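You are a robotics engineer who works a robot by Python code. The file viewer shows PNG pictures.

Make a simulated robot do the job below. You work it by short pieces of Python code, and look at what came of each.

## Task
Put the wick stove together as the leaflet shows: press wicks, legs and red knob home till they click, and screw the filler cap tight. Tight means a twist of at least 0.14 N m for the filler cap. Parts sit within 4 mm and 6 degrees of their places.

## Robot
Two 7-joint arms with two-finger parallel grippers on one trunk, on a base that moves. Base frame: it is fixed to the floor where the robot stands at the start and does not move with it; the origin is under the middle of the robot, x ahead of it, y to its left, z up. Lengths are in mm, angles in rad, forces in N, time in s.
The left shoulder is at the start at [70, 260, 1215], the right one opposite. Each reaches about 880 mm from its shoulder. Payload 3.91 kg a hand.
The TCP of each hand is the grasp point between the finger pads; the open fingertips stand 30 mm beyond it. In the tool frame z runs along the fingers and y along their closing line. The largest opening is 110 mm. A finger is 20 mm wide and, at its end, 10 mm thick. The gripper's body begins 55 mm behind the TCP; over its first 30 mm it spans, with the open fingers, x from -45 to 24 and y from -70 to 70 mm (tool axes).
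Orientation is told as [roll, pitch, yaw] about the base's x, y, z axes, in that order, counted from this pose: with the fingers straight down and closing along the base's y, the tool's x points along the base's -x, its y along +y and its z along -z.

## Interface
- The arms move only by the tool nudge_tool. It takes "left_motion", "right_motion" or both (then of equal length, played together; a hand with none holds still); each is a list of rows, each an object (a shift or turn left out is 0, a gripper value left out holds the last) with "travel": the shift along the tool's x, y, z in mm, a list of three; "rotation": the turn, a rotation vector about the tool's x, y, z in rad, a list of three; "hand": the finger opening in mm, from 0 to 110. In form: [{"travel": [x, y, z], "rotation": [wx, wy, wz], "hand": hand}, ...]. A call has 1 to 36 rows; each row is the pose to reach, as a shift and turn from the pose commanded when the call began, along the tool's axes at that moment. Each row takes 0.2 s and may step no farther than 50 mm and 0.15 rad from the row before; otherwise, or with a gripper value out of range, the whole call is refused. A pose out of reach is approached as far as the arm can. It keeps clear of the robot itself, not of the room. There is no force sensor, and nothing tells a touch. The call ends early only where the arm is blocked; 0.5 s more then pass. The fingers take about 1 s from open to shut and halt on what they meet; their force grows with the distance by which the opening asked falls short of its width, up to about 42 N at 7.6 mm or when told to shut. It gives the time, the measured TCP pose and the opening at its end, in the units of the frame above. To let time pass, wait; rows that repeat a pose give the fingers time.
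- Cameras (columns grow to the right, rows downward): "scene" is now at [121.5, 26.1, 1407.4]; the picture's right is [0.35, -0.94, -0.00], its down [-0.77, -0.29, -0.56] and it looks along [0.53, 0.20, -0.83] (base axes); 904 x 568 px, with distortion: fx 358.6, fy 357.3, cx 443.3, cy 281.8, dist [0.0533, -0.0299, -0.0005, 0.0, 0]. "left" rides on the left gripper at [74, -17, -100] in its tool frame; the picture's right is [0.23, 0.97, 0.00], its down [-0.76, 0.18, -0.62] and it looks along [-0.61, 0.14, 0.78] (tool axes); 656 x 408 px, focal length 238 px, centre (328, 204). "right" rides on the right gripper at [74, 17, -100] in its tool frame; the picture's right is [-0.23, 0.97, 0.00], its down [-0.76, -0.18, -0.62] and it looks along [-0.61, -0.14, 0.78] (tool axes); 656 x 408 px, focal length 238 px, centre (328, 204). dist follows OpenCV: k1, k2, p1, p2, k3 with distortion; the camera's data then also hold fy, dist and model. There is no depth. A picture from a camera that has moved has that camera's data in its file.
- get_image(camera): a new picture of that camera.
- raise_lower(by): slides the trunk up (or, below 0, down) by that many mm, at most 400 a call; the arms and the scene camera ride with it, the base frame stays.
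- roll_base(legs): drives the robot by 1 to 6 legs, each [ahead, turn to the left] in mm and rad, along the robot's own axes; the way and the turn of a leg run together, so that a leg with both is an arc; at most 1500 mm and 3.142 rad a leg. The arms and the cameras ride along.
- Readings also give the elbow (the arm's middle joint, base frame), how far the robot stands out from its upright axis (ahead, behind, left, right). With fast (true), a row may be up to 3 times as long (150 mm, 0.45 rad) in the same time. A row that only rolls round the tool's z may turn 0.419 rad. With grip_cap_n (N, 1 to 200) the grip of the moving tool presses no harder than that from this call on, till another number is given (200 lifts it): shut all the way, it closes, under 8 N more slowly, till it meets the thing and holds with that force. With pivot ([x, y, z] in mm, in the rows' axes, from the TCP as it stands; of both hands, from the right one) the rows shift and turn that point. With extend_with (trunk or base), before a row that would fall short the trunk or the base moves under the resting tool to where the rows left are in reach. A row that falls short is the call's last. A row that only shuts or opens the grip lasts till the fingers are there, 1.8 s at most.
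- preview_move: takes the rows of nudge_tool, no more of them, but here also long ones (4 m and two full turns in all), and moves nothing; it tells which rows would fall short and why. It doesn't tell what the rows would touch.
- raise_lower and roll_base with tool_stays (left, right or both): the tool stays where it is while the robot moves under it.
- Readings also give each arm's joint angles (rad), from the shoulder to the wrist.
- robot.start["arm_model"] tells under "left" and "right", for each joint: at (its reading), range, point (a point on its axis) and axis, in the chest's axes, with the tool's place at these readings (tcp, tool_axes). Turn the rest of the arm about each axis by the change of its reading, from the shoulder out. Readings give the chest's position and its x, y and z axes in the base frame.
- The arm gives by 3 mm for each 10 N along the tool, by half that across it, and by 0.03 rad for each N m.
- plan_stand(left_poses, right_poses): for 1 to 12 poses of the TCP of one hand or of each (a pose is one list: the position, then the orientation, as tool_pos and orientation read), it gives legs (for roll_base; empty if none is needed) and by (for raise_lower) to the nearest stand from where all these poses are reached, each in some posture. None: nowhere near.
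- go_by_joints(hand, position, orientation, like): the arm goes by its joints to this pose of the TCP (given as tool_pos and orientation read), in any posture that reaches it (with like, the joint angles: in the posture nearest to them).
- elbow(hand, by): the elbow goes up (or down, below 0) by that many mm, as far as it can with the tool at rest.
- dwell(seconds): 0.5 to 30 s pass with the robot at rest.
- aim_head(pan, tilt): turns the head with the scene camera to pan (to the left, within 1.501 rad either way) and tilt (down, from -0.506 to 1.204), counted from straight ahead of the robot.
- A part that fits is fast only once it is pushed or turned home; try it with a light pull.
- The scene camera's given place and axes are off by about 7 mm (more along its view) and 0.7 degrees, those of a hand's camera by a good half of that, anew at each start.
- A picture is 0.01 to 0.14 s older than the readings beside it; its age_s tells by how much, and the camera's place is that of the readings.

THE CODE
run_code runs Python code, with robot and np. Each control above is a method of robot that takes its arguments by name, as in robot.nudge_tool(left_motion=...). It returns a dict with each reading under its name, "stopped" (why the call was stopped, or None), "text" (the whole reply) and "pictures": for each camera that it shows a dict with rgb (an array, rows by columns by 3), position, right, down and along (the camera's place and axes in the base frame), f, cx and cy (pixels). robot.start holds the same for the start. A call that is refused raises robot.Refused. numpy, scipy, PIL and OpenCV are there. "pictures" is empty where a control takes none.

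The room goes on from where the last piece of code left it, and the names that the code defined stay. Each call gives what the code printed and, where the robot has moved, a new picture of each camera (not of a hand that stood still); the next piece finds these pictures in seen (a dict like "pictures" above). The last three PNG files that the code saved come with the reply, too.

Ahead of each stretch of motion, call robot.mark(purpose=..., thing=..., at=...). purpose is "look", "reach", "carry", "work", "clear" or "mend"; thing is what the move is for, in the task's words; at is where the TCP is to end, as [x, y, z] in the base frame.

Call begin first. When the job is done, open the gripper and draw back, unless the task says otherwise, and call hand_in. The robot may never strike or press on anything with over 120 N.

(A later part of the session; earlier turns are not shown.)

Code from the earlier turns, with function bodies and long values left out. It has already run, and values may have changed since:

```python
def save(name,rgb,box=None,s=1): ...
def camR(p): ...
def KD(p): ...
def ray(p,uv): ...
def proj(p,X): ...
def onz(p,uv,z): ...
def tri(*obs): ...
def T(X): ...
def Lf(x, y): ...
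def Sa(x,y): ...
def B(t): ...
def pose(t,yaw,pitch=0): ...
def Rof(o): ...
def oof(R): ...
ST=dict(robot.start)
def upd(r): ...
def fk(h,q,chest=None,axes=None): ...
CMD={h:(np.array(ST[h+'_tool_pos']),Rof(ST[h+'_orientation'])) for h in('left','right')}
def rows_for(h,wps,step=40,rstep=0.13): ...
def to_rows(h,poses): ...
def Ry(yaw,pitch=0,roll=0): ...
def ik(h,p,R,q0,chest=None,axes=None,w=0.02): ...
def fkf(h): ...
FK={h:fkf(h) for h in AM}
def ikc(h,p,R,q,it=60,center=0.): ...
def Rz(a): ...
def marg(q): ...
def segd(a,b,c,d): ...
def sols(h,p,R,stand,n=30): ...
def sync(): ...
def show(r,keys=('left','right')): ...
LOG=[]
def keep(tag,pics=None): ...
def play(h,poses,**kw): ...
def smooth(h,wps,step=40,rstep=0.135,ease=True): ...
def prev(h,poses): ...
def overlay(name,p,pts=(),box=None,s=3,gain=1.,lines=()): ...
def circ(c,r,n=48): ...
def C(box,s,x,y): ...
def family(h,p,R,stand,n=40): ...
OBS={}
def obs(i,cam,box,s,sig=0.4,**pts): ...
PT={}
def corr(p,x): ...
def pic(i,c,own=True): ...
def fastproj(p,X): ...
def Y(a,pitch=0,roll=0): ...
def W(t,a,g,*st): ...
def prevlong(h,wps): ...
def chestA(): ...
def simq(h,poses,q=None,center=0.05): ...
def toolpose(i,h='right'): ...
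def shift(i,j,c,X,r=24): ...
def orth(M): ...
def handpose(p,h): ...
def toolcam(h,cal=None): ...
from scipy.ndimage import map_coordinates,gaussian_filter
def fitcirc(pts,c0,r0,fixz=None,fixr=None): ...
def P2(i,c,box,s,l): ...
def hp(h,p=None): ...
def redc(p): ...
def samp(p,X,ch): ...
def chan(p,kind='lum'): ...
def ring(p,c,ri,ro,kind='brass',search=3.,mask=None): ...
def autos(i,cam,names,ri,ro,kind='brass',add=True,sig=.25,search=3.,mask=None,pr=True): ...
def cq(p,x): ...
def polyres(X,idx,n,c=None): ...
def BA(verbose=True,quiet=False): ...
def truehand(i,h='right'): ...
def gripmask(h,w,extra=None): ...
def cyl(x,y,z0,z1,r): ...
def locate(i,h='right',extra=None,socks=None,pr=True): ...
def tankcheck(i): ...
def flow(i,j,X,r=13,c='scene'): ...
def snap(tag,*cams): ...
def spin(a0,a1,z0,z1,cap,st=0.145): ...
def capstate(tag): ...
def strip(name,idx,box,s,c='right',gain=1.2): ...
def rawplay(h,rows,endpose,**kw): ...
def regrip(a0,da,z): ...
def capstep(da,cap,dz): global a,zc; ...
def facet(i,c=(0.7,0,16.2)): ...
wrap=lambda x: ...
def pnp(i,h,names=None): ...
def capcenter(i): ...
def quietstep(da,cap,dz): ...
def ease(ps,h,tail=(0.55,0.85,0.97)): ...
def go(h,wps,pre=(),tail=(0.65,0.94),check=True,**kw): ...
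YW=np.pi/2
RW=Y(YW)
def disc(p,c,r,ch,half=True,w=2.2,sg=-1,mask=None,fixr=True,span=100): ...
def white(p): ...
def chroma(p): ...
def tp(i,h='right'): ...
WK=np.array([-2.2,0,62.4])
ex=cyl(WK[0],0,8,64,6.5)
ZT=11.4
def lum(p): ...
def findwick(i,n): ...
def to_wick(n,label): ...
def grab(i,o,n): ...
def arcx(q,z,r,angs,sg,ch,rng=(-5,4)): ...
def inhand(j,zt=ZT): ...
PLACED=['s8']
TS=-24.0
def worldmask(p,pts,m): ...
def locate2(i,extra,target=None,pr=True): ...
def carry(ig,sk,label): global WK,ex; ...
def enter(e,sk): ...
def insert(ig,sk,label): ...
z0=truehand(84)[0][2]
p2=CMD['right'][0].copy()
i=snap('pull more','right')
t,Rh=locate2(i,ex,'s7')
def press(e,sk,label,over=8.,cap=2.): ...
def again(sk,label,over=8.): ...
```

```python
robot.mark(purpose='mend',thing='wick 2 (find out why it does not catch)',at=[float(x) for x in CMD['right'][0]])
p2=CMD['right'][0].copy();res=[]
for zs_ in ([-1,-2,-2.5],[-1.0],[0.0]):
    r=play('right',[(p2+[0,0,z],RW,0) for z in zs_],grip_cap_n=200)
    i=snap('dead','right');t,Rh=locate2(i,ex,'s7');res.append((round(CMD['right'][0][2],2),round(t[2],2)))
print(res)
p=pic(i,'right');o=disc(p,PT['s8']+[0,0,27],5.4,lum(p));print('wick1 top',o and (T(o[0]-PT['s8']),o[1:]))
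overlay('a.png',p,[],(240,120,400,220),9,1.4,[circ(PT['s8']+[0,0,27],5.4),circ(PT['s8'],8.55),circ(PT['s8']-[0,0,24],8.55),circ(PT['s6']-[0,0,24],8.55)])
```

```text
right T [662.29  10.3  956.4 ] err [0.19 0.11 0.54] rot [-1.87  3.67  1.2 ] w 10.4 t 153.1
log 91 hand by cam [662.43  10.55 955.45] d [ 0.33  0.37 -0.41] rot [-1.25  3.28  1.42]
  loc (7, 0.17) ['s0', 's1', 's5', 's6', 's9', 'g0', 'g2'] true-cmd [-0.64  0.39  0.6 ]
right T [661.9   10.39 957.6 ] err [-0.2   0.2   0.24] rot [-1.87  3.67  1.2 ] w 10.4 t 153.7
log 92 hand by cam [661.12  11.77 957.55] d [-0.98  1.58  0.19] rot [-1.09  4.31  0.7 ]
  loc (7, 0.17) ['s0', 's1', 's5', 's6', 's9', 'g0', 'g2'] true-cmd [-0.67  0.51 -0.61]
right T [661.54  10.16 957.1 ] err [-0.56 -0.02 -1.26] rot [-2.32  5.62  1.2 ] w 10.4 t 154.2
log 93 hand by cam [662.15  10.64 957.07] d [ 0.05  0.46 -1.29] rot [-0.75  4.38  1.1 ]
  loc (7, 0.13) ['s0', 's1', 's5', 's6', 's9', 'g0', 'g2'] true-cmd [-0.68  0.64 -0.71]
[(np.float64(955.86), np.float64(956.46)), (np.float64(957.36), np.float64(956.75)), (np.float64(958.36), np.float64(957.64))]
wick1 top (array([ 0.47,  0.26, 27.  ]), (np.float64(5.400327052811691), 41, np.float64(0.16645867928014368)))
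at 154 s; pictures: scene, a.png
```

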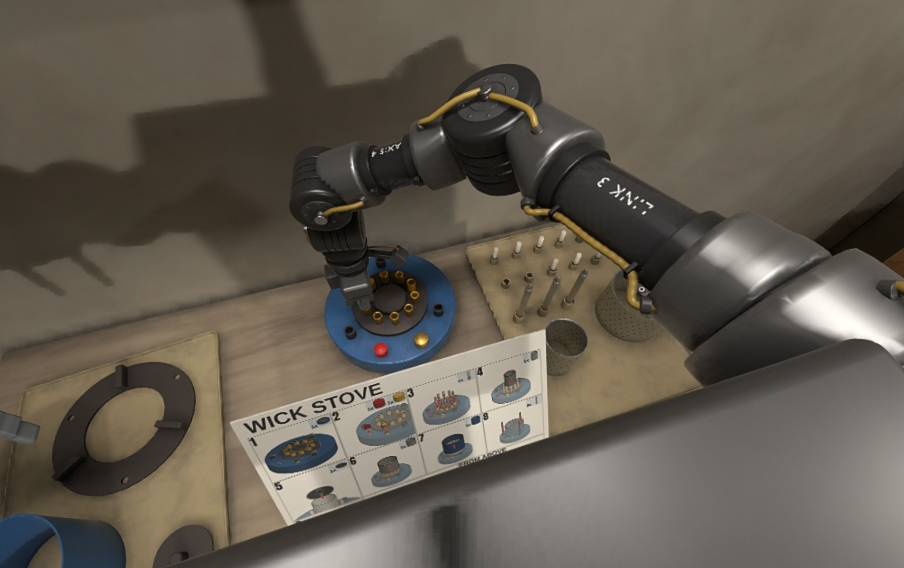

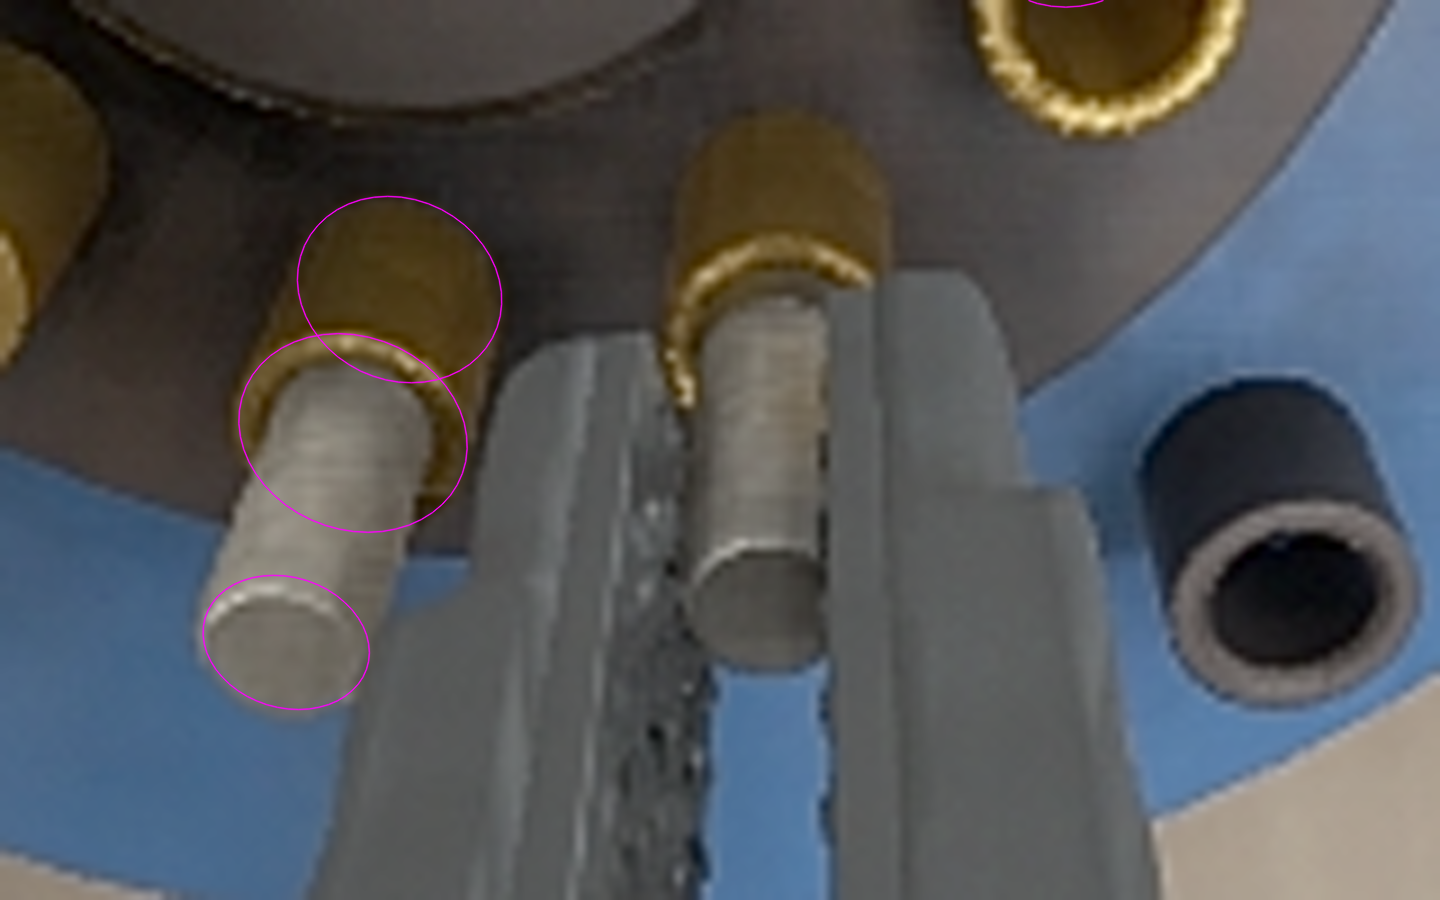

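```python
def topz(j,c,r,zs,ch,span=(-25,25),near=False,sg=0,cam='right'):
    p=pic(j,cam);ch=gaussian_filter(ch(p),.5);v0=c-p['position'];a0=np.arctan2(v0[1],v0[0])+(np.pi if near else 0)
    an=a0+np.radians(np.arange(span[0],span[1]+1,4));D=np.c_[np.cos(an),np.sin(an),0*an];Cc=np.c_[0*zs+c[0],0*zs+c[1],zs]
    d=(samp(p,Cc[:,None]+D[None]*(r+.45),ch)[0]-samp(p,Cc[:,None]+D[None]*(r-.45),ch)[0]).mean(1);sc=gaussian_filter(np.abs(d) if sg==0 else sg*d,2);m=np.argmax(sc);g=np.clip(sc-.7*sc[m],0,None)*(np.abs(zs-zs[m])<1.5)
    return round(float(g@zs/g.sum()),2),round(float(d[m]),2)
zs=np.arange(936,950,.05)
for j in (74,75,78,79,80,81,82,83,84,85,86,88,89,91,92,93): print(j,'wick1',topz(j,PT['s8'],5.5,zs,chroma),topz(j,PT['s8'],5.5,zs,lum),'  wick2',topz(j,PT['s7'],5.5,zs,chroma) if j in(80,81,84,85,86,89) else '')
def redch(p):
    a=p['rgb'].astype(float);return np.log(a[...,0]+8)-np.log(a[...,1]+a[...,2]+16)
zs=np.arange(896,910,.05)
for j in (13,14,15,17,18,19,20,23,71,72,73,74,79,93): print(j,'knob',topz(j,PT['stemb'],12.7,zs,redch,span=(-15,30),sg=-1))
```

```text
74 wick1 (941.04, 0.32) (941.85, 0.36)   wick2 
75 wick1 (941.07, 0.33) (941.86, 0.36)   wick2 
78 wick1 (941.91, 0.35) (941.53, -0.11)   wick2 
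79 wick1 (942.06, 0.38) (941.87, -0.11)   wick2 
80 wick1 (942.03, 0.36) (941.45, -0.06)   wick2 (941.13, 0.35)
81 wick1 (942.11, 0.39) (941.89, -0.07)   wick2 (942.57, 0.35)
82 wick1 (942.02, 0.36) (941.81, -0.11)   wick2 
83 wick1 (942.07, 0.38) (941.88, -0.12)   wick2 
84 wick1 (942.0, 0.37) (941.4, -0.05)   wick2 (941.13, 0.35)
85 wick1 (942.05, 0.37) (941.61, -0.05)   wick2 (941.3, 0.34)
86 wick1 (941.91, 0.38) (941.68, -0.08)   wick2 (943.09, 0.35)
88 wick1 (942.05, 0.38) (941.78, -0.11)   wick2 
89 wick1 (941.95, 0.37) (941.51, -0.04)   wick2 (941.24, 0.35)
91 wick1 (941.95, 0.38) (941.74, -0.05)   wick2 
92 wick1 (942.08, 0.37) (941.5, -0.04)   wick2 
93 wick1 (942.13, 0.38) (941.69, -0.06)   wick2 
13 knob (901.63, -0.59)
14 knob (901.63, -0.59)
15 knob (905.02, -0.59)
17 knob (901.75, -0.59)
18 knob (901.75, -0.6)
19 knob (903.37, -0.6)
20 knob (901.46, -0.59)
23 knob (903.78, -0.87)
71 knob (902.85, -0.47)
72 knob (903.3, -0.46)
73 knob (903.01, -0.46)
74 knob (903.35, -0.46)
79 knob (903.2, -0.48)
93 knob (903.27, -0.52)
at 154 s; pictures: none, as the robot has not moved
```

```python
PLACED=['s8','s7']
p2=CMD['right'][0].copy();k=T(PT['stemb'])
robot.mark(purpose='mend',thing='wick 2 (leave it standing in its socket)',at=[float(p2[0]),float(p2[1]),953.5])
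r=play('right',[(np.r_[p2[:2],z],RW,g) for z,g in ((955,0),(953.4,0),(953.4,20))])
robot.mark(purpose='mend',thing='red knob (press home again)',at=[float(x) for x in B((k[0],k[1],919))])
t0=T(p2)
r=go('right',[W((t0[0]-20,t0[1]-2,992),YW,26),W((k[0]+16,k[1],985),YW,38),W((k[0]+1,k[1],950),YW,40)],pre=[(np.r_[p2[:2],z],RW,20) for z in (966,984)],step=35)
i=snap('knob again','right','scene');t,Rh=locate2(i,None);print(Rh.T@(PT['stemb']-t),topz(i,PT['stemb'],12.7,np.arange(896,910,.05),redch,span=(-15,30),sg=-1))
zs=np.arange(936,950,.05);print(topz(i,PT['s8'],5.5,zs,chroma),topz(i,PT['s7'],5.5,zs,chroma))
```

```text
right T [662.3   11.22 953.1 ] err [ 0.19  1.04 -0.3 ] rot [-1.87  3.68 -0.8 ] w 20.6 t 155.2
right T [569.38   0.58 948.8 ] err [ 0.76  0.42 -1.2 ] rot [-0.97 -0.22  0.2 ] w 40.4 t 157.5
log 94 hand by cam [568.07  -0.14 949.05] d [-0.54 -0.3  -0.95] rot [-0.65  0.18  1.2 ]
  loc (10, 0.47) ['s0', 's1', 's2', 's3', 's4', 's5', 's6', 's9', 'g0', 'ts8'] true-cmd [-0.93  0.42 -0.56]
[ 0.37  0.07 64.73] (903.08, -0.64)
(942.63, -0.05) (943.75, 0.35)
at 158 s; pictures: scene, right
```

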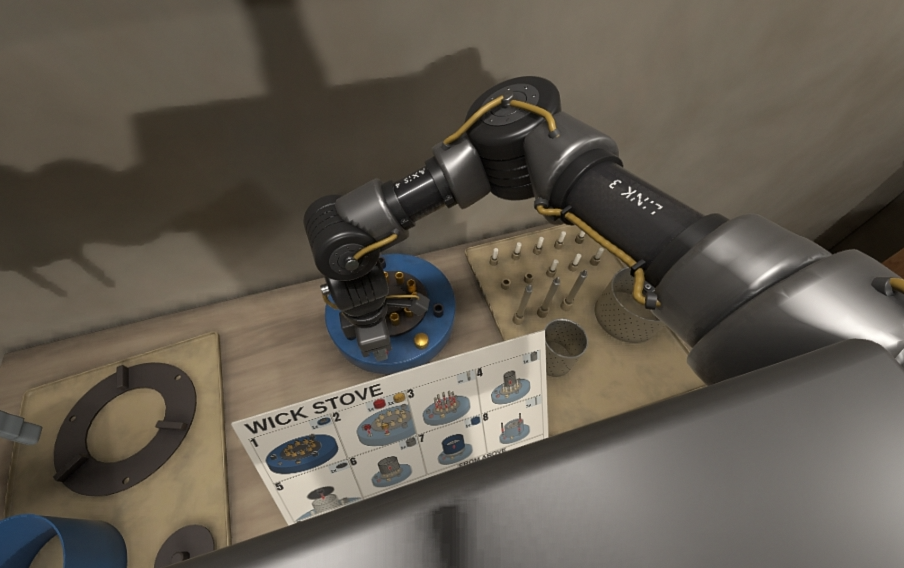

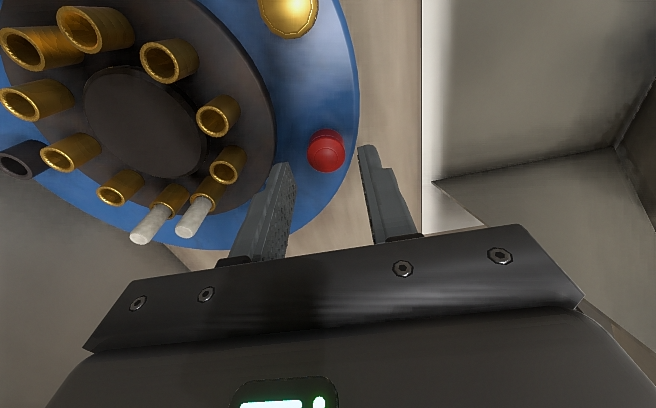

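```python
def knobz(j): return topz(j,PT['stemb'],12.7,np.arange(896,912,.05),redch,span=(-15,30),sg=-1)
for n in list(PT):
    if n[:2]=='ts': pass
p2=CMD['right'][0]+(PT['stemb']-t)*[1,1,0];kx=cyl(0,0,10,34,13.5)
r=play('right',[(np.r_[p2[:2],z],RW,g) for z,g in ((935,38),(923,36),(919.5,36),(919.5,0))],grip_cap_n=200)
i=snap('knob regrip','right');t,Rh=locate2(i,kx);print('knob',knobz(i),t[2]);z0=t[2]
robot.mark(purpose='work',thing='red knob (press home)',at=[float(p2[0]),float(p2[1]),918.])
r=play('right',[(np.r_[p2[:2],z0+z],RW,0) for z in (-3,-7,-10,-5,-2.8)])
i=snap('knob repress','right');t,Rh=locate2(i,kx);print('knob',knobz(i),t[2]);zh=t[2]
robot.mark(purpose='work',thing='red knob (light pull to check)',at=[float(p2[0]),float(p2[1]),float(zh+1.5)])
r=play('right',[(np.r_[p2[:2],zh+z],RW,0) for z in (0.3,1.2,1.5)])
i=snap('knob repull','right');t,Rh=locate2(i,kx);print('knob',knobz(i),'RISE',t[2]-zh)
```

```text
right T [569.21   0.72 918.7 ] err [ 0.66  0.98 -0.8 ] rot [-1.42  1.73  0.2 ] w 24.6 t 159.2
log 95 hand by cam [568.68   0.17 918.9 ] d [ 0.12  0.43 -0.6 ] rot [-1.26  0.38 -0.47]
  loc (6, 0.11) ['s0', 's3', 's4', 's5', 's6', 's9'] true-cmd [-0.58  0.58  0.04]
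knob (903.09, -0.6) 919.5416297938874
right T [569.53  -0.58 916.9 ] err [ 0.97 -0.32  0.16] rot [0.  0.  2.2] w 24.6 t 160.4
log 96 hand by cam [568.5    0.47 918.89] d [-0.05  0.73  2.15] rot [ 1.02 -0.78  0.87]
  loc (5, 0.2) ['s3', 's4', 's5', 's6', 's9'] true-cmd [-0.97  0.51  1.65]
knob (901.83, -0.6) 918.3892821429929
right T [568.51   0.37 921.1 ] err [-0.04  0.63  1.21] rot [-0.97 -0.22  0.2 ] w 24.6 t 161.9
log 97 hand by cam [567.33   0.12 921.86] d [-1.22  0.38  1.97] rot [-1.7   0.71 -0.73]
  loc (7, 0.72) ['s0', 's3', 's4', 's5', 's6', 's9', 'ts8'] true-cmd [-0.65  0.73  2.36]
knob (905.91, -0.61) RISE 3.861648842622799
at 162 s; pictures: scene, right
```

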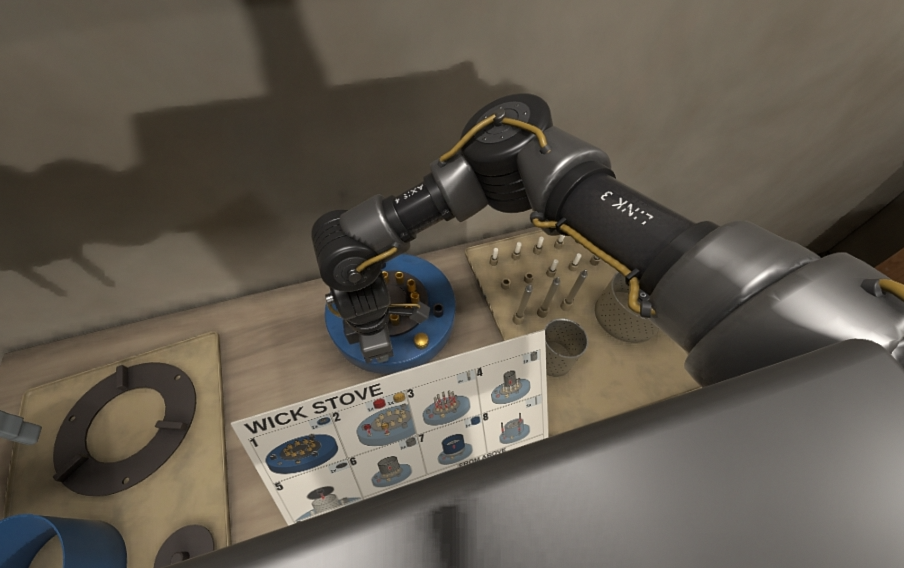

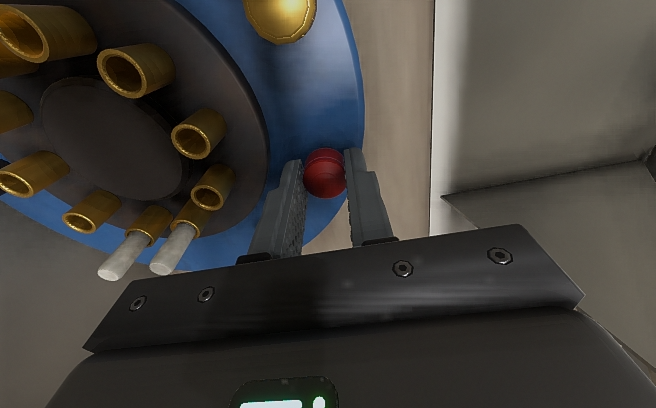

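```python
for j in (12,13,14,15,16,17,18,19,73,74,75,79,80,81,83,84,85,86,88,89,90,94,95,96,97):
    s=LOG[j]['st'];print(j,LOG[j]['tag'][:12].ljust(12),s['clock'],s['chest position'],s['trunk travel left (down, up)'],s['right_joint angles'],'z %.2f'%truehand(j)[0][2],s['right_tool_pos'][2])
print(r['text'])
```

```text
12 knob hover   24.1 [142.9, 17.6, 1345.5] [-853.0, 87.0] [1.436, -0.073, -1.95, 1.6, -1.208, -0.147, 1.641] z 932.60 930.1
13 knob press   25.8 [141.4, 15.6, 1341.1] [-853.0, 87.0] [1.431, -0.08, -1.976, 1.585, -1.178, -0.148, 1.632] z 919.43 919.0
14 knob press2  26.5 [140.1, 15.3, 1342.6] [-853.0, 87.0] [1.428, -0.082, -1.977, 1.574, -1.175, -0.147, 1.623] z 919.09 917.0
15 knob pull    27.6 [143.8, 15.5, 1341.2] [-853.0, 87.0] [1.435, -0.079, -1.969, 1.595, -1.187, -0.148, 1.641] z 922.13 921.1
16 knob clear   28.6 [144.0, 15.7, 1341.2] [-853.0, 87.0] [1.477, -0.068, -1.932, 1.641, -1.225, -0.12, 1.674] z 945.93 946.9
17 knob press3  30.4 [140.3, 14.0, 1342.9] [-853.0, 87.0] [1.424, -0.084, -1.981, 1.573, -1.171, -0.15, 1.623] z 918.17 917.0
18 knob pull2   31.2 [143.4, 16.8, 1342.5] [-853.0, 87.0] [1.428, -0.082, -1.977, 1.585, -1.178, -0.155, 1.635] z 917.67 917.0
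19 knob done    32.3 [142.9, 16.7, 1343.0] [-853.0, 87.0] [1.511, -0.051, -1.908, 1.676, -1.241, -0.094, 1.67] z 966.02 966.0
73 w in         126.1 [144.1, 15.4, 1349.4] [-859.0, 81.0] [1.525, -0.183, -2.007, 1.056, -1.171, 0.168, 1.281] z 970.27 969.2
74 w press      127.3 [140.9, 14.2, 1351.1] [-859.0, 81.0] [1.489, -0.197, -2.028, 1.007, -1.15, 0.162, 1.257] z 952.65 952.3
75 w pull       128.0 [143.4, 16.0, 1348.7] [-859.0, 81.0] [1.492, -0.19, -2.021, 1.025, -1.154, 0.154, 1.264] z 952.68 952.3
79 in s7        138.5 [141.5, 16.1, 1344.5] [-859.0, 81.0] [1.536, -0.133, -1.969, 1.253, -1.178, 0.089, 1.41] z 969.23 968.5
80 press s7     139.8 [140.6, 15.9, 1346.1] [-859.0, 81.0] [1.501, -0.152, -1.99, 1.203, -1.164, 0.079, 1.388] z 952.31 953.0
81 pull s7      140.9 [142.6, 15.6, 1346.0] [-859.0, 81.0] [1.506, -0.15, -1.984, 1.21, -1.169, 0.08, 1.388] z 953.62 954.6
83 in s7        143.8 [142.8, 16.2, 1349.6] [-859.0, 81.0] [1.529, -0.145, -1.974, 1.243, -1.18, 0.086, 1.41] z 970.09 970.0
84 press s7     144.9 [140.2, 14.4, 1349.8] [-859.0, 81.0] [1.492, -0.155, -1.995, 1.192, -1.161, 0.077, 1.381] z 952.26 952.8
85 pull s7      145.5 [142.6, 16.7, 1348.1] [-859.0, 81.0] [1.496, -0.148, -1.988, 1.21, -1.164, 0.07, 1.388] z 952.46 952.8
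86 pull more    146.1 [142.2, 16.4, 1349.2] [-859.0, 81.0] [1.499, -0.15, -1.986, 1.204, -1.168, 0.077, 1.384] z 954.39 954.7
88 in s7        148.7 [142.5, 16.2, 1345.8] [-859.0, 81.0] [1.543, -0.145, -1.981, 1.25, -1.175, 0.099, 1.419] z 971.08 970.8
89 press s7     150.4 [142.9, 15.9, 1346.5] [-859.0, 81.0] [1.506, -0.154, -1.998, 1.21, -1.155, 0.086, 1.393] z 952.36 952.4
90 pull s7      152.1 [143.0, 16.1, 1346.4] [-859.0, 81.0] [1.517, -0.148, -1.99, 1.22, -1.166, 0.091, 1.398] z 958.03 958.1
94 knob again   157.5 [142.3, 16.7, 1348.3] [-859.0, 81.0] [1.47, -0.082, -1.943, 1.62, -1.213, -0.117, 1.7] z 949.44 948.8
95 knob regrip  159.2 [142.3, 16.7, 1348.3] [-859.0, 81.0] [1.412, -0.091, -1.977, 1.555, -1.178, -0.15, 1.648] z 919.54 918.7
96 knob repress 160.4 [143.8, 16.8, 1349.2] [-859.0, 81.0] [1.424, -0.094, -1.997, 1.564, -1.159, -0.143, 1.658] z 918.39 916.9
97 knob repull  161.9 [143.5, 16.4, 1349.6] [-859.0, 81.0] [1.429, -0.094, -1.99, 1.567, -1.166, -0.138, 1.663] z 922.25 921.1
clock: 161.9
left_tool_pos: [374.7, 522.5, 1129.5]
left_orientation: [0.005, 0.002, -2.96]
left_grip_width: 60.2
left_joint angles: [2.36, 1.26, -2.349, 2.367, -1.4, 0.143, -0.583]
left_elbow: [183.8, 654.9, 1432.5]
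right_tool_pos: [554.1, 127.2, 921.1]
right_orientation: [0.0, 0.001, 1.796]
right_grip_width: 24.6
right_joint angles: [1.429, -0.094, -1.99, 1.567, -1.166, -0.138, 1.663]
right_elbow: [614.8, -78.6, 1283.4]
right joints allow a turn about the tool's z of: [1.396, -4.887]
trunk travel left (down, up): [-859.0, 81.0]
robot x, y, heading: [142.6, 14.9, 0.228]
stands out: [499.0, 284.0, 691.0, 323.0]
chest position: [143.5, 16.4, 1349.6]
chest axes: [[0.9748, 0.223, 0.0001], [-0.223, 0.9748, -0.0002], [-0.0002, 0.0001, 1.0]]
head pan, tilt: [-0.298, 0.97]
at 162 s; pictures: none, as the robot has not moved
```

```python
PLACED=['s8','s7']
i=snap('knob rest','right');t,Rh=locate2(i,kx);print('knob',knobz(i),t[2],CMD['right'][0][2],ST['clock'],ST['right_tool_pos'])
print([(k[2],(fastproj(pic(i,'right'),PT[k[2]][None])[0]-v[0]).round(2)) for k,v in OBS.items() if k[:2]==(i,'right')])
strip('a.png',[95,96,97,i],(150,90,380,270),2,gain=1.2)
print(r['stopped'])
```

```text
log 98 hand by cam [567.33   0.12 921.86] d [-1.22  0.38  1.97] rot [-1.7   0.71 -0.73]
  loc (7, 0.72) ['s0', 's3', 's4', 's5', 's6', 's9', 'ts8'] true-cmd [-0.63  0.73  2.35]
knob (905.9, -0.61) 922.2438902411423 919.8892821429929 161.9 [554.1, 127.2, 921.1]
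[('s0', array([-0.02, -0.02])), ('s3', array([-0.25,  0.04])), ('s4', array([ 0.26, -0.01])), ('s5', array([0.01, 0.  ])), ('s6', array([-0.22,  0.14])), ('s9', array([-0.01,  0.11])), ('ts8', array([ 1.58, -2.15]))]
None
at 162 s; pictures: a.png
```

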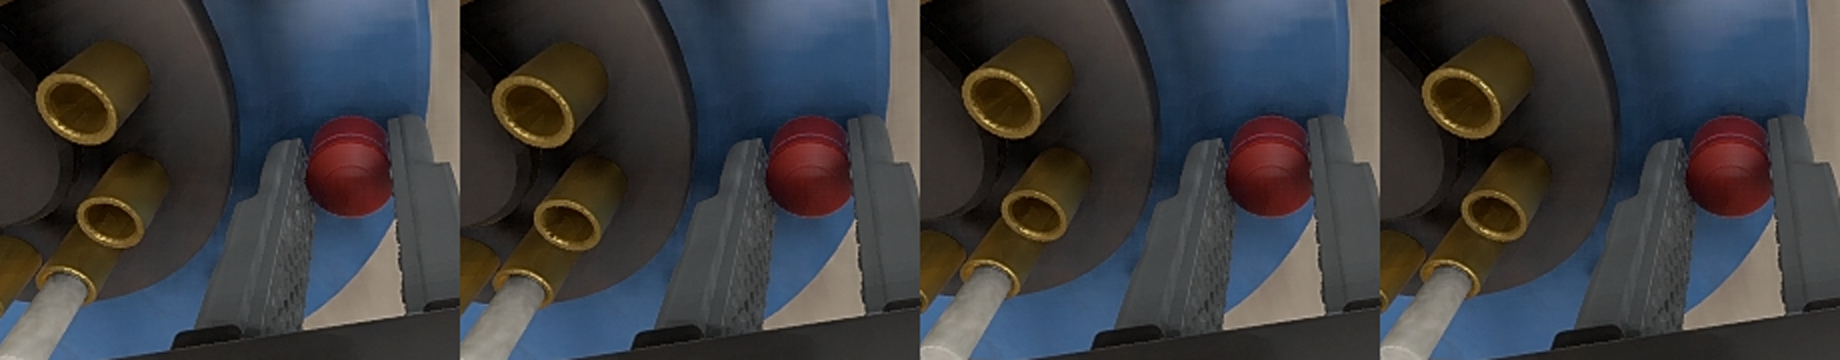

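```python
cmdz={12:931.68,13:911.18,14:906.18,15:921.2,16:946,17:906,18:919.8,19:965,73:969.58,74:945.45,75:954.85,79:968.77,80:944.7,81:954.6,83:969.47,84:943.2,85:954.56,86:955.46,88:970.12,89:951.5,90:958.36,91:955.86,92:957.36,93:958.36,94:950,95:919.5,96:916.74,97:919.89}
for j,cz in cmdz.items():
    s=LOG[j]['st'];A=np.array(s['chest axes']).T;t_,Rt,P_,_=FK['right'](np.array(s['right_joint angles']));tz=truehand(j)[0][2]
    ch=pic(j,'scene')['position'][2] if 'scene' in LOG[j]['pics'] else np.nan
    print(j,LOG[j]['tag'][:12].ljust(12),'cmd %.1f true-cmd %.2f | fk(chest frame) x %.1f z %.1f  true-fk %.1f  chest z %.1f tilt %.1f'%(cz,tz-cz,t_[0],t_[2],tz-t_[2],s['chest position'][2],(A.T[0][2])*1000))
```

```text
12 knob hover   cmd 931.7 true-cmd 0.92 | fk(chest frame) x 426.4 z -415.0  true-fk 1347.6  chest z 1345.5 tilt -0.2
13 knob press   cmd 911.2 true-cmd 8.25 | fk(chest frame) x 426.7 z -423.3  true-fk 1342.7  chest z 1341.1 tilt 1.0
14 knob press2  cmd 906.2 true-cmd 12.91 | fk(chest frame) x 428.3 z -424.8  true-fk 1343.9  chest z 1342.6 tilt 2.4
15 knob pull    cmd 921.2 true-cmd 0.93 | fk(chest frame) x 425.5 z -419.9  true-fk 1342.0  chest z 1341.2 tilt 0.0
16 knob clear   cmd 946.0 true-cmd -0.07 | fk(chest frame) x 426.4 z -395.2  true-fk 1341.2  chest z 1341.2 tilt -0.2
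17 knob press3  cmd 906.0 true-cmd 12.17 | fk(chest frame) x 426.8 z -427.1  true-fk 1345.3  chest z 1342.9 tilt 2.3
18 knob pull2   cmd 919.8 true-cmd -2.13 | fk(chest frame) x 426.2 z -424.5  true-fk 1342.2  chest z 1342.5 tilt -0.4
19 knob done    cmd 965.0 true-cmd 1.02 | fk(chest frame) x 428.4 z -376.9  true-fk 1342.9  chest z 1343.0 tilt 0.0
73 w in         cmd 969.6 true-cmd 0.69 | fk(chest frame) x 552.3 z -380.1  true-fk 1350.3  chest z 1349.4 tilt -0.2
74 w press      cmd 945.5 true-cmd 7.20 | fk(chest frame) x 553.8 z -398.5  true-fk 1351.1  chest z 1351.1 tilt 1.4
75 w pull       cmd 954.9 true-cmd -2.17 | fk(chest frame) x 551.9 z -396.9  true-fk 1349.5  chest z 1348.7 tilt -0.5
79 in s7        cmd 968.8 true-cmd 0.46 | fk(chest frame) x 519.6 z -376.4  true-fk 1345.6  chest z 1344.5 tilt -0.1
80 press s7     cmd 944.7 true-cmd 7.61 | fk(chest frame) x 520.4 z -394.8  true-fk 1347.1  chest z 1346.1 tilt 1.5
81 pull s7      cmd 954.6 true-cmd -0.98 | fk(chest frame) x 520.0 z -391.5  true-fk 1345.1  chest z 1346.0 tilt 0.4
83 in s7        cmd 969.5 true-cmd 0.62 | fk(chest frame) x 517.5 z -380.2  true-fk 1350.3  chest z 1349.6 tilt -0.3
84 press s7     cmd 943.2 true-cmd 9.06 | fk(chest frame) x 520.3 z -399.5  true-fk 1351.8  chest z 1349.8 tilt 2.1
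85 pull s7      cmd 954.6 true-cmd -2.10 | fk(chest frame) x 518.9 z -396.9  true-fk 1349.4  chest z 1348.1 tilt -0.4
86 pull more    cmd 955.5 true-cmd -1.07 | fk(chest frame) x 519.9 z -394.9  true-fk 1349.3  chest z 1349.2 tilt 0.1
88 in s7        cmd 970.1 true-cmd 0.96 | fk(chest frame) x 518.6 z -375.7  true-fk 1346.8  chest z 1345.8 tilt -0.2
89 press s7     cmd 951.5 true-cmd 0.86 | fk(chest frame) x 519.0 z -394.5  true-fk 1346.8  chest z 1346.5 tilt 0.7
90 pull s7      cmd 958.4 true-cmd -0.33 | fk(chest frame) x 519.9 z -388.2  true-fk 1346.3  chest z 1346.4 tilt -0.2
91 dead         cmd 955.9 true-cmd 0.60 | fk(chest frame) x 519.7 z -390.4  true-fk 1346.8  chest z 1346.4 tilt -0.1
92 dead         cmd 957.4 true-cmd -0.61 | fk(chest frame) x 519.3 z -389.1  true-fk 1345.9  chest z 1346.4 tilt -0.1
93 dead         cmd 958.4 true-cmd -0.72 | fk(chest frame) x 519.9 z -388.0  true-fk 1345.6  chest z 1346.4 tilt -0.1
94 knob again   cmd 950.0 true-cmd -0.56 | fk(chest frame) x 425.7 z -400.5  true-fk 1349.9  chest z 1348.3 tilt -0.2
95 knob regrip  cmd 919.5 true-cmd 0.04 | fk(chest frame) x 426.0 z -430.6  true-fk 1350.2  chest z 1348.3 tilt -0.1
96 knob repress cmd 916.7 true-cmd 1.65 | fk(chest frame) x 425.6 z -430.8  true-fk 1349.2  chest z 1349.2 tilt -0.1
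97 knob repull  cmd 919.9 true-cmd 2.36 | fk(chest frame) x 425.9 z -427.2  true-fk 1349.5  chest z 1349.6 tilt 0.1
at 162 s; pictures: none, as the robot has not moved
```

```python
import io,contextlib
PLACED_T=False
_l2=locate2
def locate2(i,extra,target=None,pr=True):
    with contextlib.redirect_stdout(io.StringIO()): _l2(i,extra,target,False)
    if not PLACED_T:
        for k in [k for k in OBS if k[:2]==(i,'right') and k[2][0]=='t']: del OBS[k]
    res=pnp(i,'right');t,Rh=truehand(i)
    if pr: print('  loc',res,[k[2] for k in OBS if k[:2]==(i,'right')],'true-cmd',T(t-CMD['right'][0]))
    return t,Rh
def zstep(zs_,extra,meas,target=None,**kw):
    p2=CMD['right'][0].copy();t0=ST['clock']
    with contextlib.redirect_stdout(io.StringIO()):
        r=play('right',[(np.r_[p2[:2],z],RW,0) for z in zs_],**kw);i=snap('z','right');t,Rh=locate2(i,extra,target)
    print(i,'cmd %.2f true %.2f lag %.2f'%(zs_[-1],t[2],t[2]-zs_[-1]),'part',meas(i),'dt %.1f'%(ST['clock']-t0),'tilt %.1f'%(ST['chest axes'][0][2]*1000),T(t-CMD['right'][0])[:2],r['stopped']);return t[2]
robot.mark(purpose='mend',thing='red knob (lift clear, press home again)',at=[float(p2[0]),float(p2[1]),918.])
zstep([928,936,938],kx,lambda j:'')
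zstep([932,926,924.5],kx,knobz)
for z in (922.5,920.5,919,917.5,916,914.5,912.5): zstep([z],kx,knobz)
```

```text
99 cmd 938.00 true 939.00 lag 1.00 part  dt 1.6 tilt -0.2 [-0.31  0.44] None
100 cmd 924.50 true 925.65 lag 1.15 part (908.37, -0.61) dt 1.0 tilt -0.1 [-0.8   0.03] None
101 cmd 922.50 true 924.49 lag 1.99 part (907.52, -0.62) dt 0.5 tilt -0.2 [-0.59  0.18] None
102 cmd 920.50 true 922.67 lag 2.17 part (905.34, -0.61) dt 0.6 tilt -0.2 [-0.81 -0.04] None
103 cmd 919.00 true 921.00 lag 2.00 part (904.1, -0.61) dt 0.5 tilt -0.2 [-0.6   0.24] None
104 cmd 917.50 true 920.19 lag 2.69 part (903.02, -0.6) dt 0.4 tilt 0.0 [-0.71  0.07] None
105 cmd 916.00 true 919.07 lag 3.07 part (902.01, -0.6) dt 0.3 tilt 0.1 [-0.49  0.1 ] None
106 cmd 914.50 true 918.39 lag 3.89 part (901.78, -0.6) dt 0.4 tilt 0.4 [-0.97  0.48] None
107 cmd 912.50 true 918.39 lag 5.89 part (901.75, -0.6) dt 0.4 tilt 0.6 [-1.02  0.48] None
at 168 s; pictures: scene, right
```

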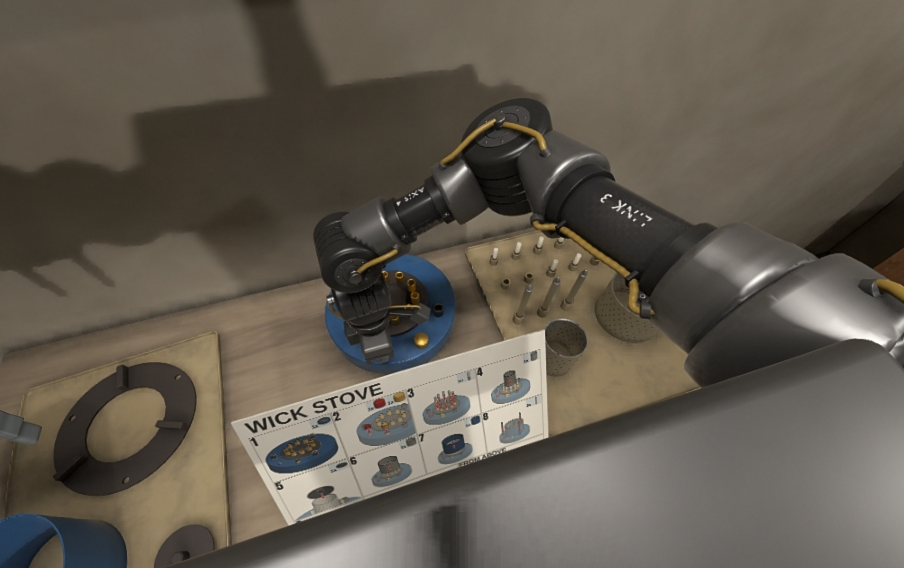

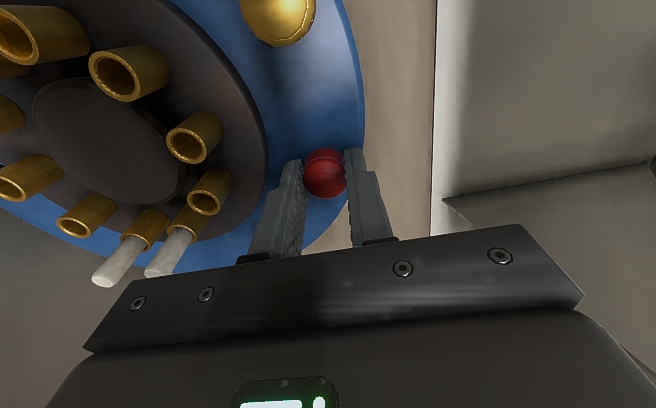

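```python
robot.mark(purpose='work',thing='red knob (press home, light pull to check)',at=[float(p2[0]),float(p2[1]),918.])
z0=zstep([910,908.5],kx,knobz)
z0=zstep([913,915.5,916.5],kx,knobz)
for z in np.arange(917.3,922.5,0.6):
    zz=zstep([float(z)],kx,knobz)
    if zz-z0>0.5: break
```

```text
108 cmd 908.50 true 918.55 lag 10.05 part (901.79, -0.59) dt 0.6 tilt 1.7 [-1.09  0.37] None
109 cmd 916.50 true 918.38 lag 1.88 part (901.87, -0.61) dt 0.8 tilt 0.2 [-0.98  0.52] None
110 cmd 917.30 true 918.39 lag 1.09 part (901.89, -0.59) dt 0.3 tilt 0.0 [-0.95  0.51] None
111 cmd 917.90 true 918.38 lag 0.48 part (901.88, -0.6) dt 0.3 tilt -0.1 [-0.89  0.52] None
112 cmd 918.50 true 918.57 lag 0.07 part (901.88, -0.59) dt 0.4 tilt -0.2 [-1.03  0.4 ] None
113 cmd 919.10 true 918.40 lag -0.70 part (901.94, -0.6) dt 0.3 tilt -0.3 [-0.93  0.55] None
114 cmd 919.70 true 918.38 lag -1.32 part (901.86, -0.6) dt 0.4 tilt -0.3 [-0.91  0.53] None
115 cmd 920.30 true 918.42 lag -1.88 part (901.89, -0.6) dt 0.4 tilt -0.5 [-0.93  0.5 ] None
116 cmd 920.90 true 921.53 lag 0.63 part (904.33, -0.6) dt 0.5 tilt 0.2 [-0.76  0.01] None
at 172 s; pictures: scene, right
```

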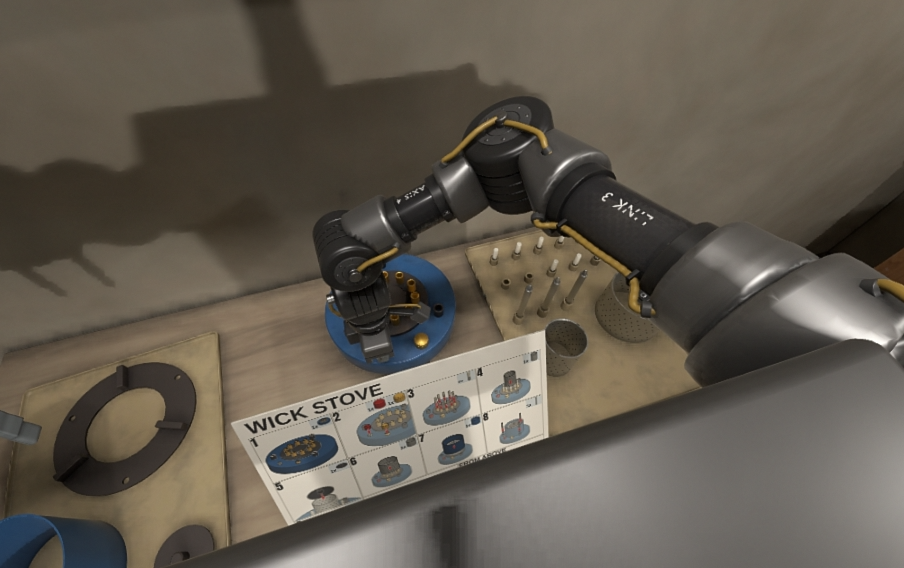

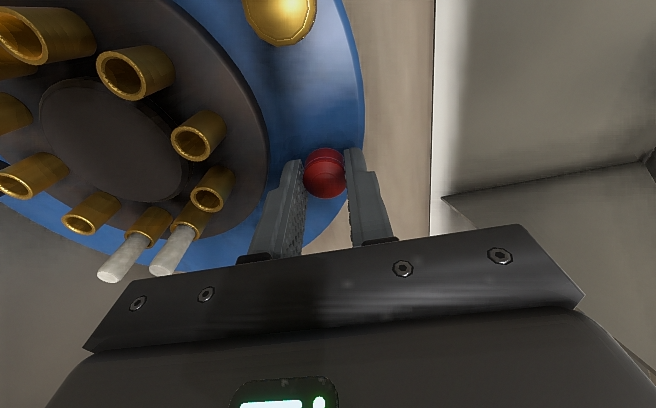

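```python
import inspect
i=snap('resume','right','scene')
save('a.png',pic(i,'right')['rgb'],None,2)
save('b.png',pic(i,'scene')['rgb'],None,1.5)
print(ST.keys())
print({k:v for k,v in ST.items() if 'right' in k or 'chest' in k})
print(knobz(i))
```

```text
log 117 hand by cam [567.84  -0.31 921.41] d [-0.72 -0.05  0.51] rot [0.14 0.15 0.9 ]
dict_keys(['stopped', 'text', 'clock', 'left_tool_pos', 'left_orientation', 'left_grip_width', 'left_joint angles', 'left_elbow', 'right_tool_pos', 'right_orientation', 'right_grip_width', 'right_joint angles', 'right_elbow', 'trunk travel left (down, up)', 'robot x, y, heading', 'stands out', 'chest position', 'chest axes', 'head pan, tilt', 'pictures', 'arm_model', "left joints allow a turn about the tool's z of", "right joints allow a turn about the tool's z of", 'taken'])
{'right_tool_pos': [554.3, 127.9, 922.1], 'right_orientation': [0.0, 0.0, 1.796], 'right_grip_width': 24.6, 'right_joint angles': [1.421, -0.089, -1.979, 1.567, -1.175, -0.147, 1.658], 'right_elbow': [612.8, -79.3, 1277.7], 'chest position': [142.1, 15.7, 1348.5], 'chest axes': [[0.9748, 0.2231, 0.0002], [-0.2231, 0.9748, -0.0001], [-0.0002, 0.0001, 1.0]], "right joints allow a turn about the tool's z of": [1.396, -4.887]}
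(904.18, -0.6)
at 172 s; pictures: a.png, b.png
```

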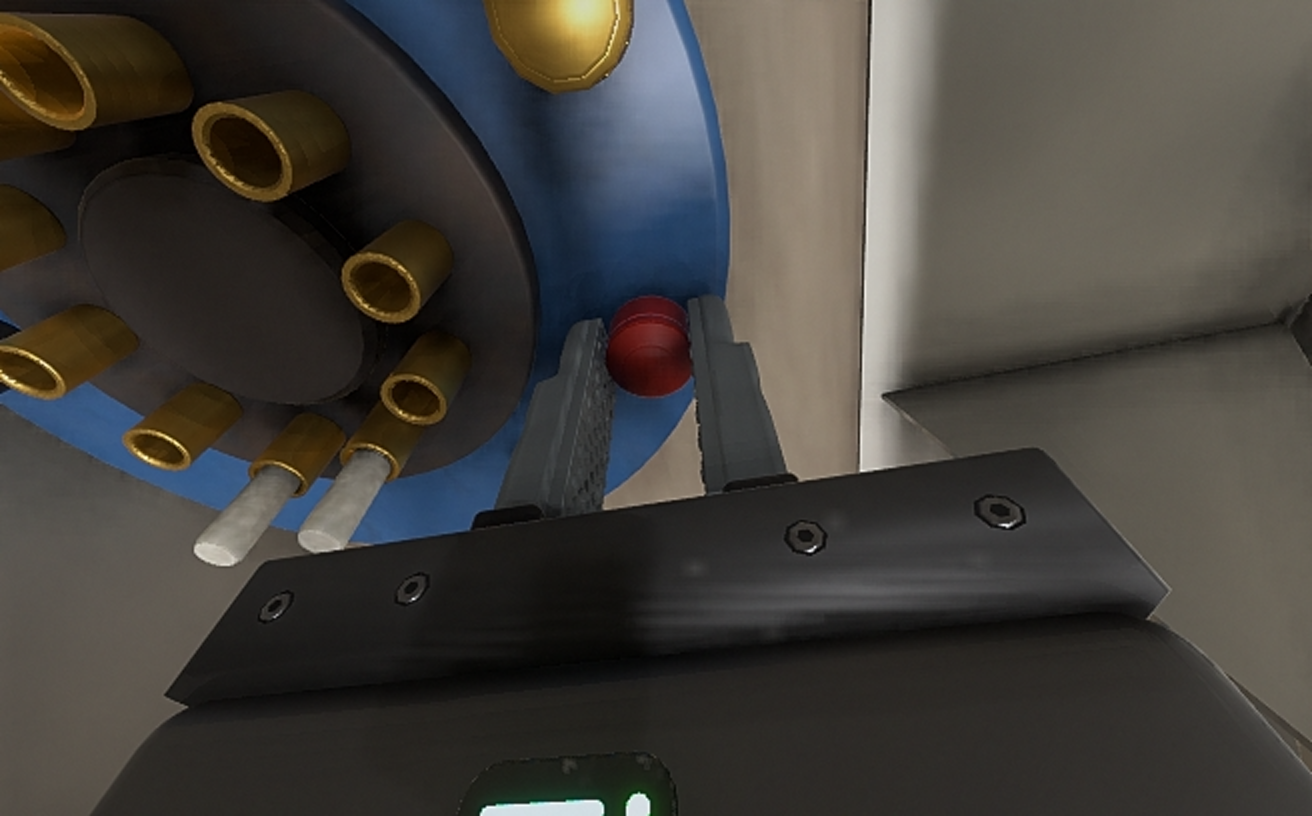

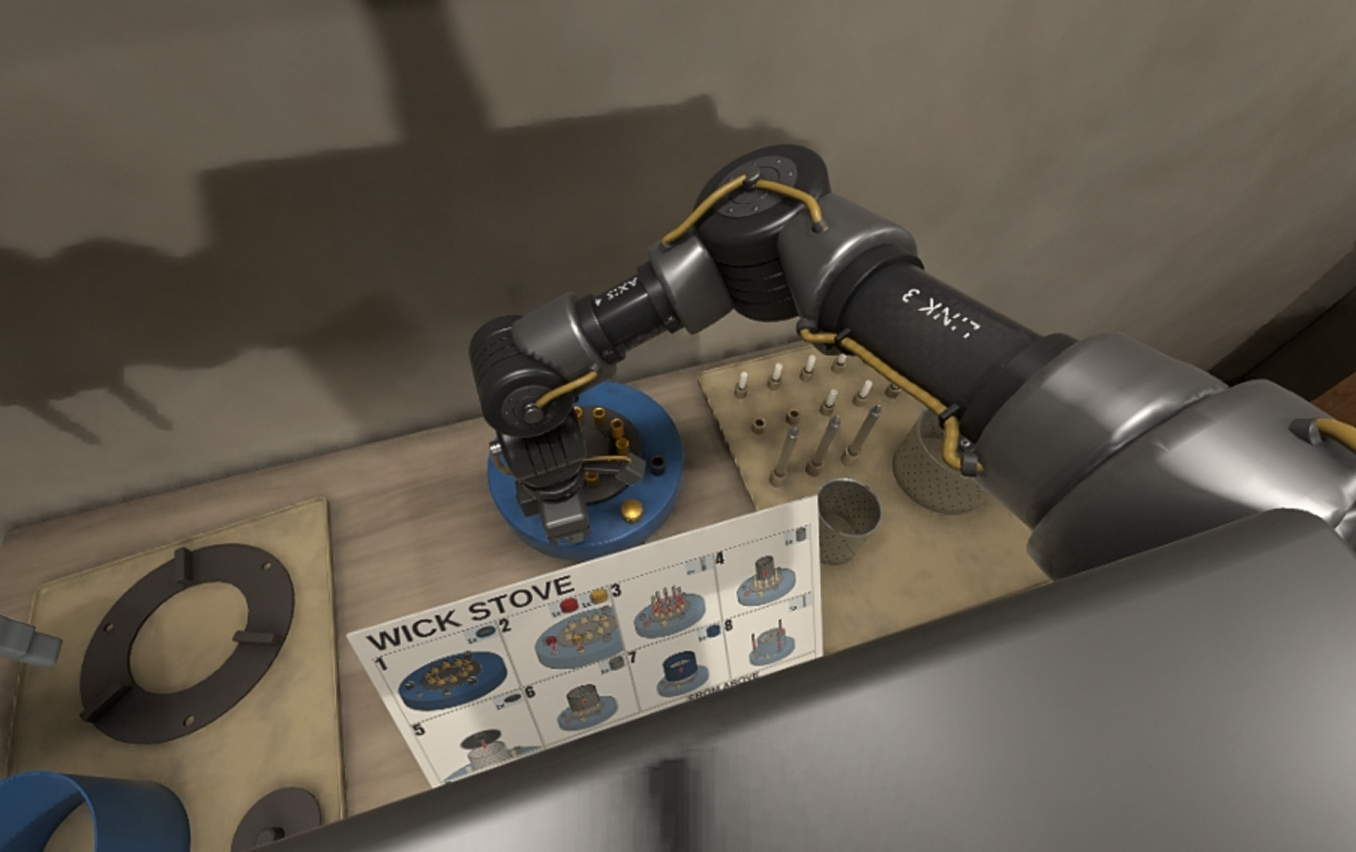

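```python
p2=CMD['right'][0].copy()
robot.mark(purpose='mend',thing='red knob (lift clear, press home again)',at=[float(p2[0]),float(p2[1]),918.4])
zstep([930,938,932,927,926.5],kx,knobz,grip_cap_n=200)
strip('a.png',[len(LOG)-1],(270,110,390,230),6,gain=1.4)
```

```text
118 cmd 926.50 true 928.15 lag 1.65 part (911.35, -0.61) dt 1.1 tilt -0.1 [-0.96  0.53] None
at 173 s; pictures: scene, right, a.png
```

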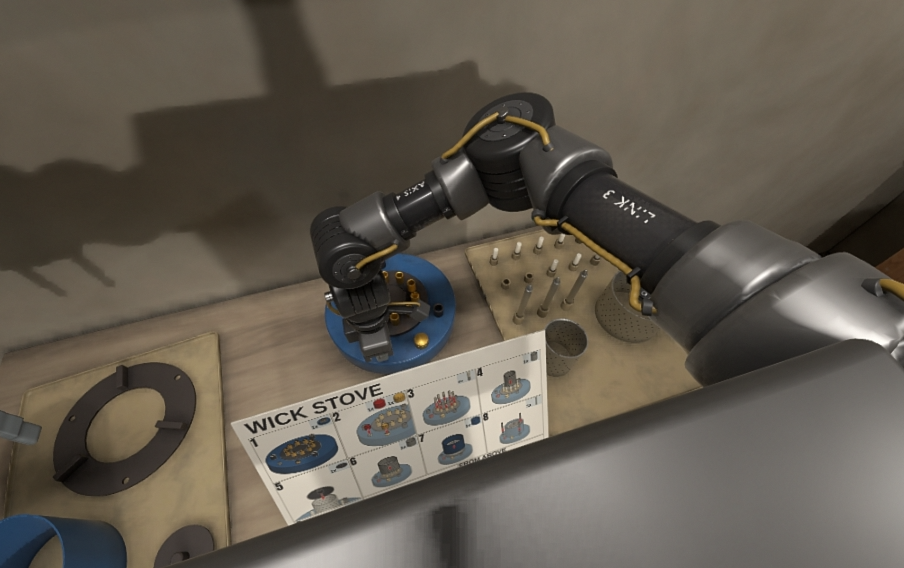

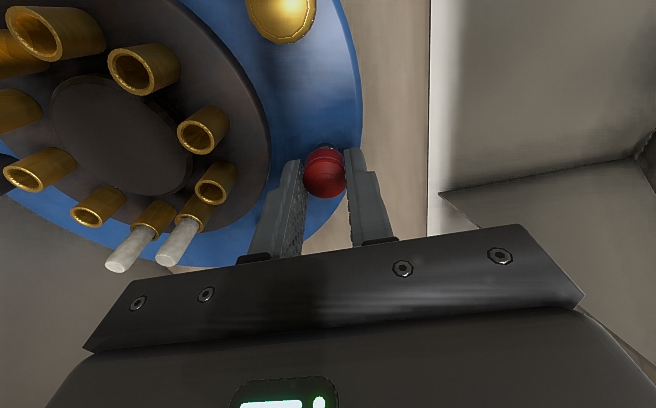

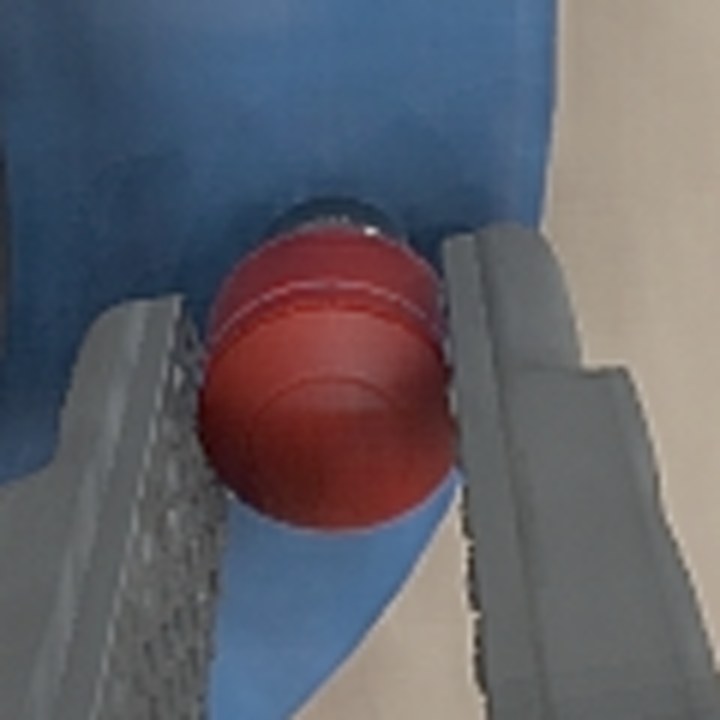

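```python
robot.mark(purpose='work',thing='red knob (press home)',at=[float(p2[0]),float(p2[1]),918.4])
zstep([922,918,914,911,910,912,914.5,916,916.3],kx,knobz)
```

```text
119 cmd 916.30 true 917.83 lag 1.53 part (901.53, -0.6) dt 1.9 tilt 0.1 [-0.67  0.61] None
at 175 s; pictures: scene, right
```

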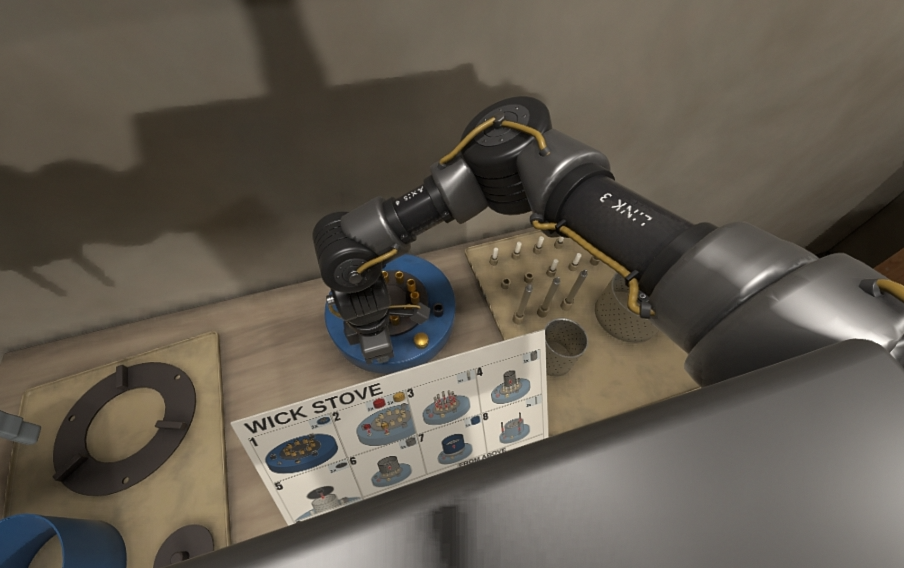

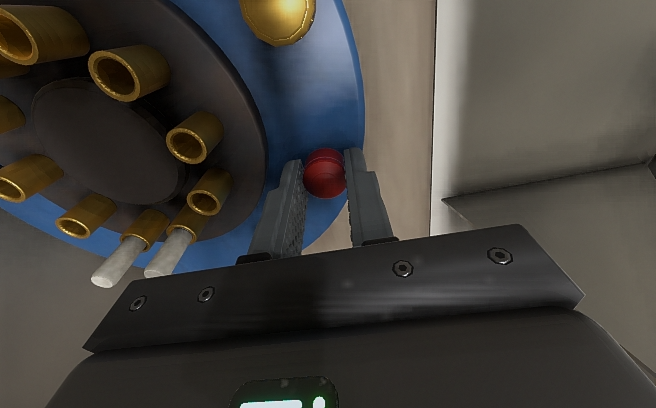

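```python
robot.mark(purpose='work',thing='red knob (light pull to check)',at=[float(p2[0]),float(p2[1]),918.3])
zstep([917.3,918.1,918.3],kx,knobz)
```

```text
120 cmd 918.30 true 917.91 lag -0.39 part (901.58, -0.6) dt 0.7 tilt -0.3 [-0.67  0.59] None
at 175 s; pictures: scene
```

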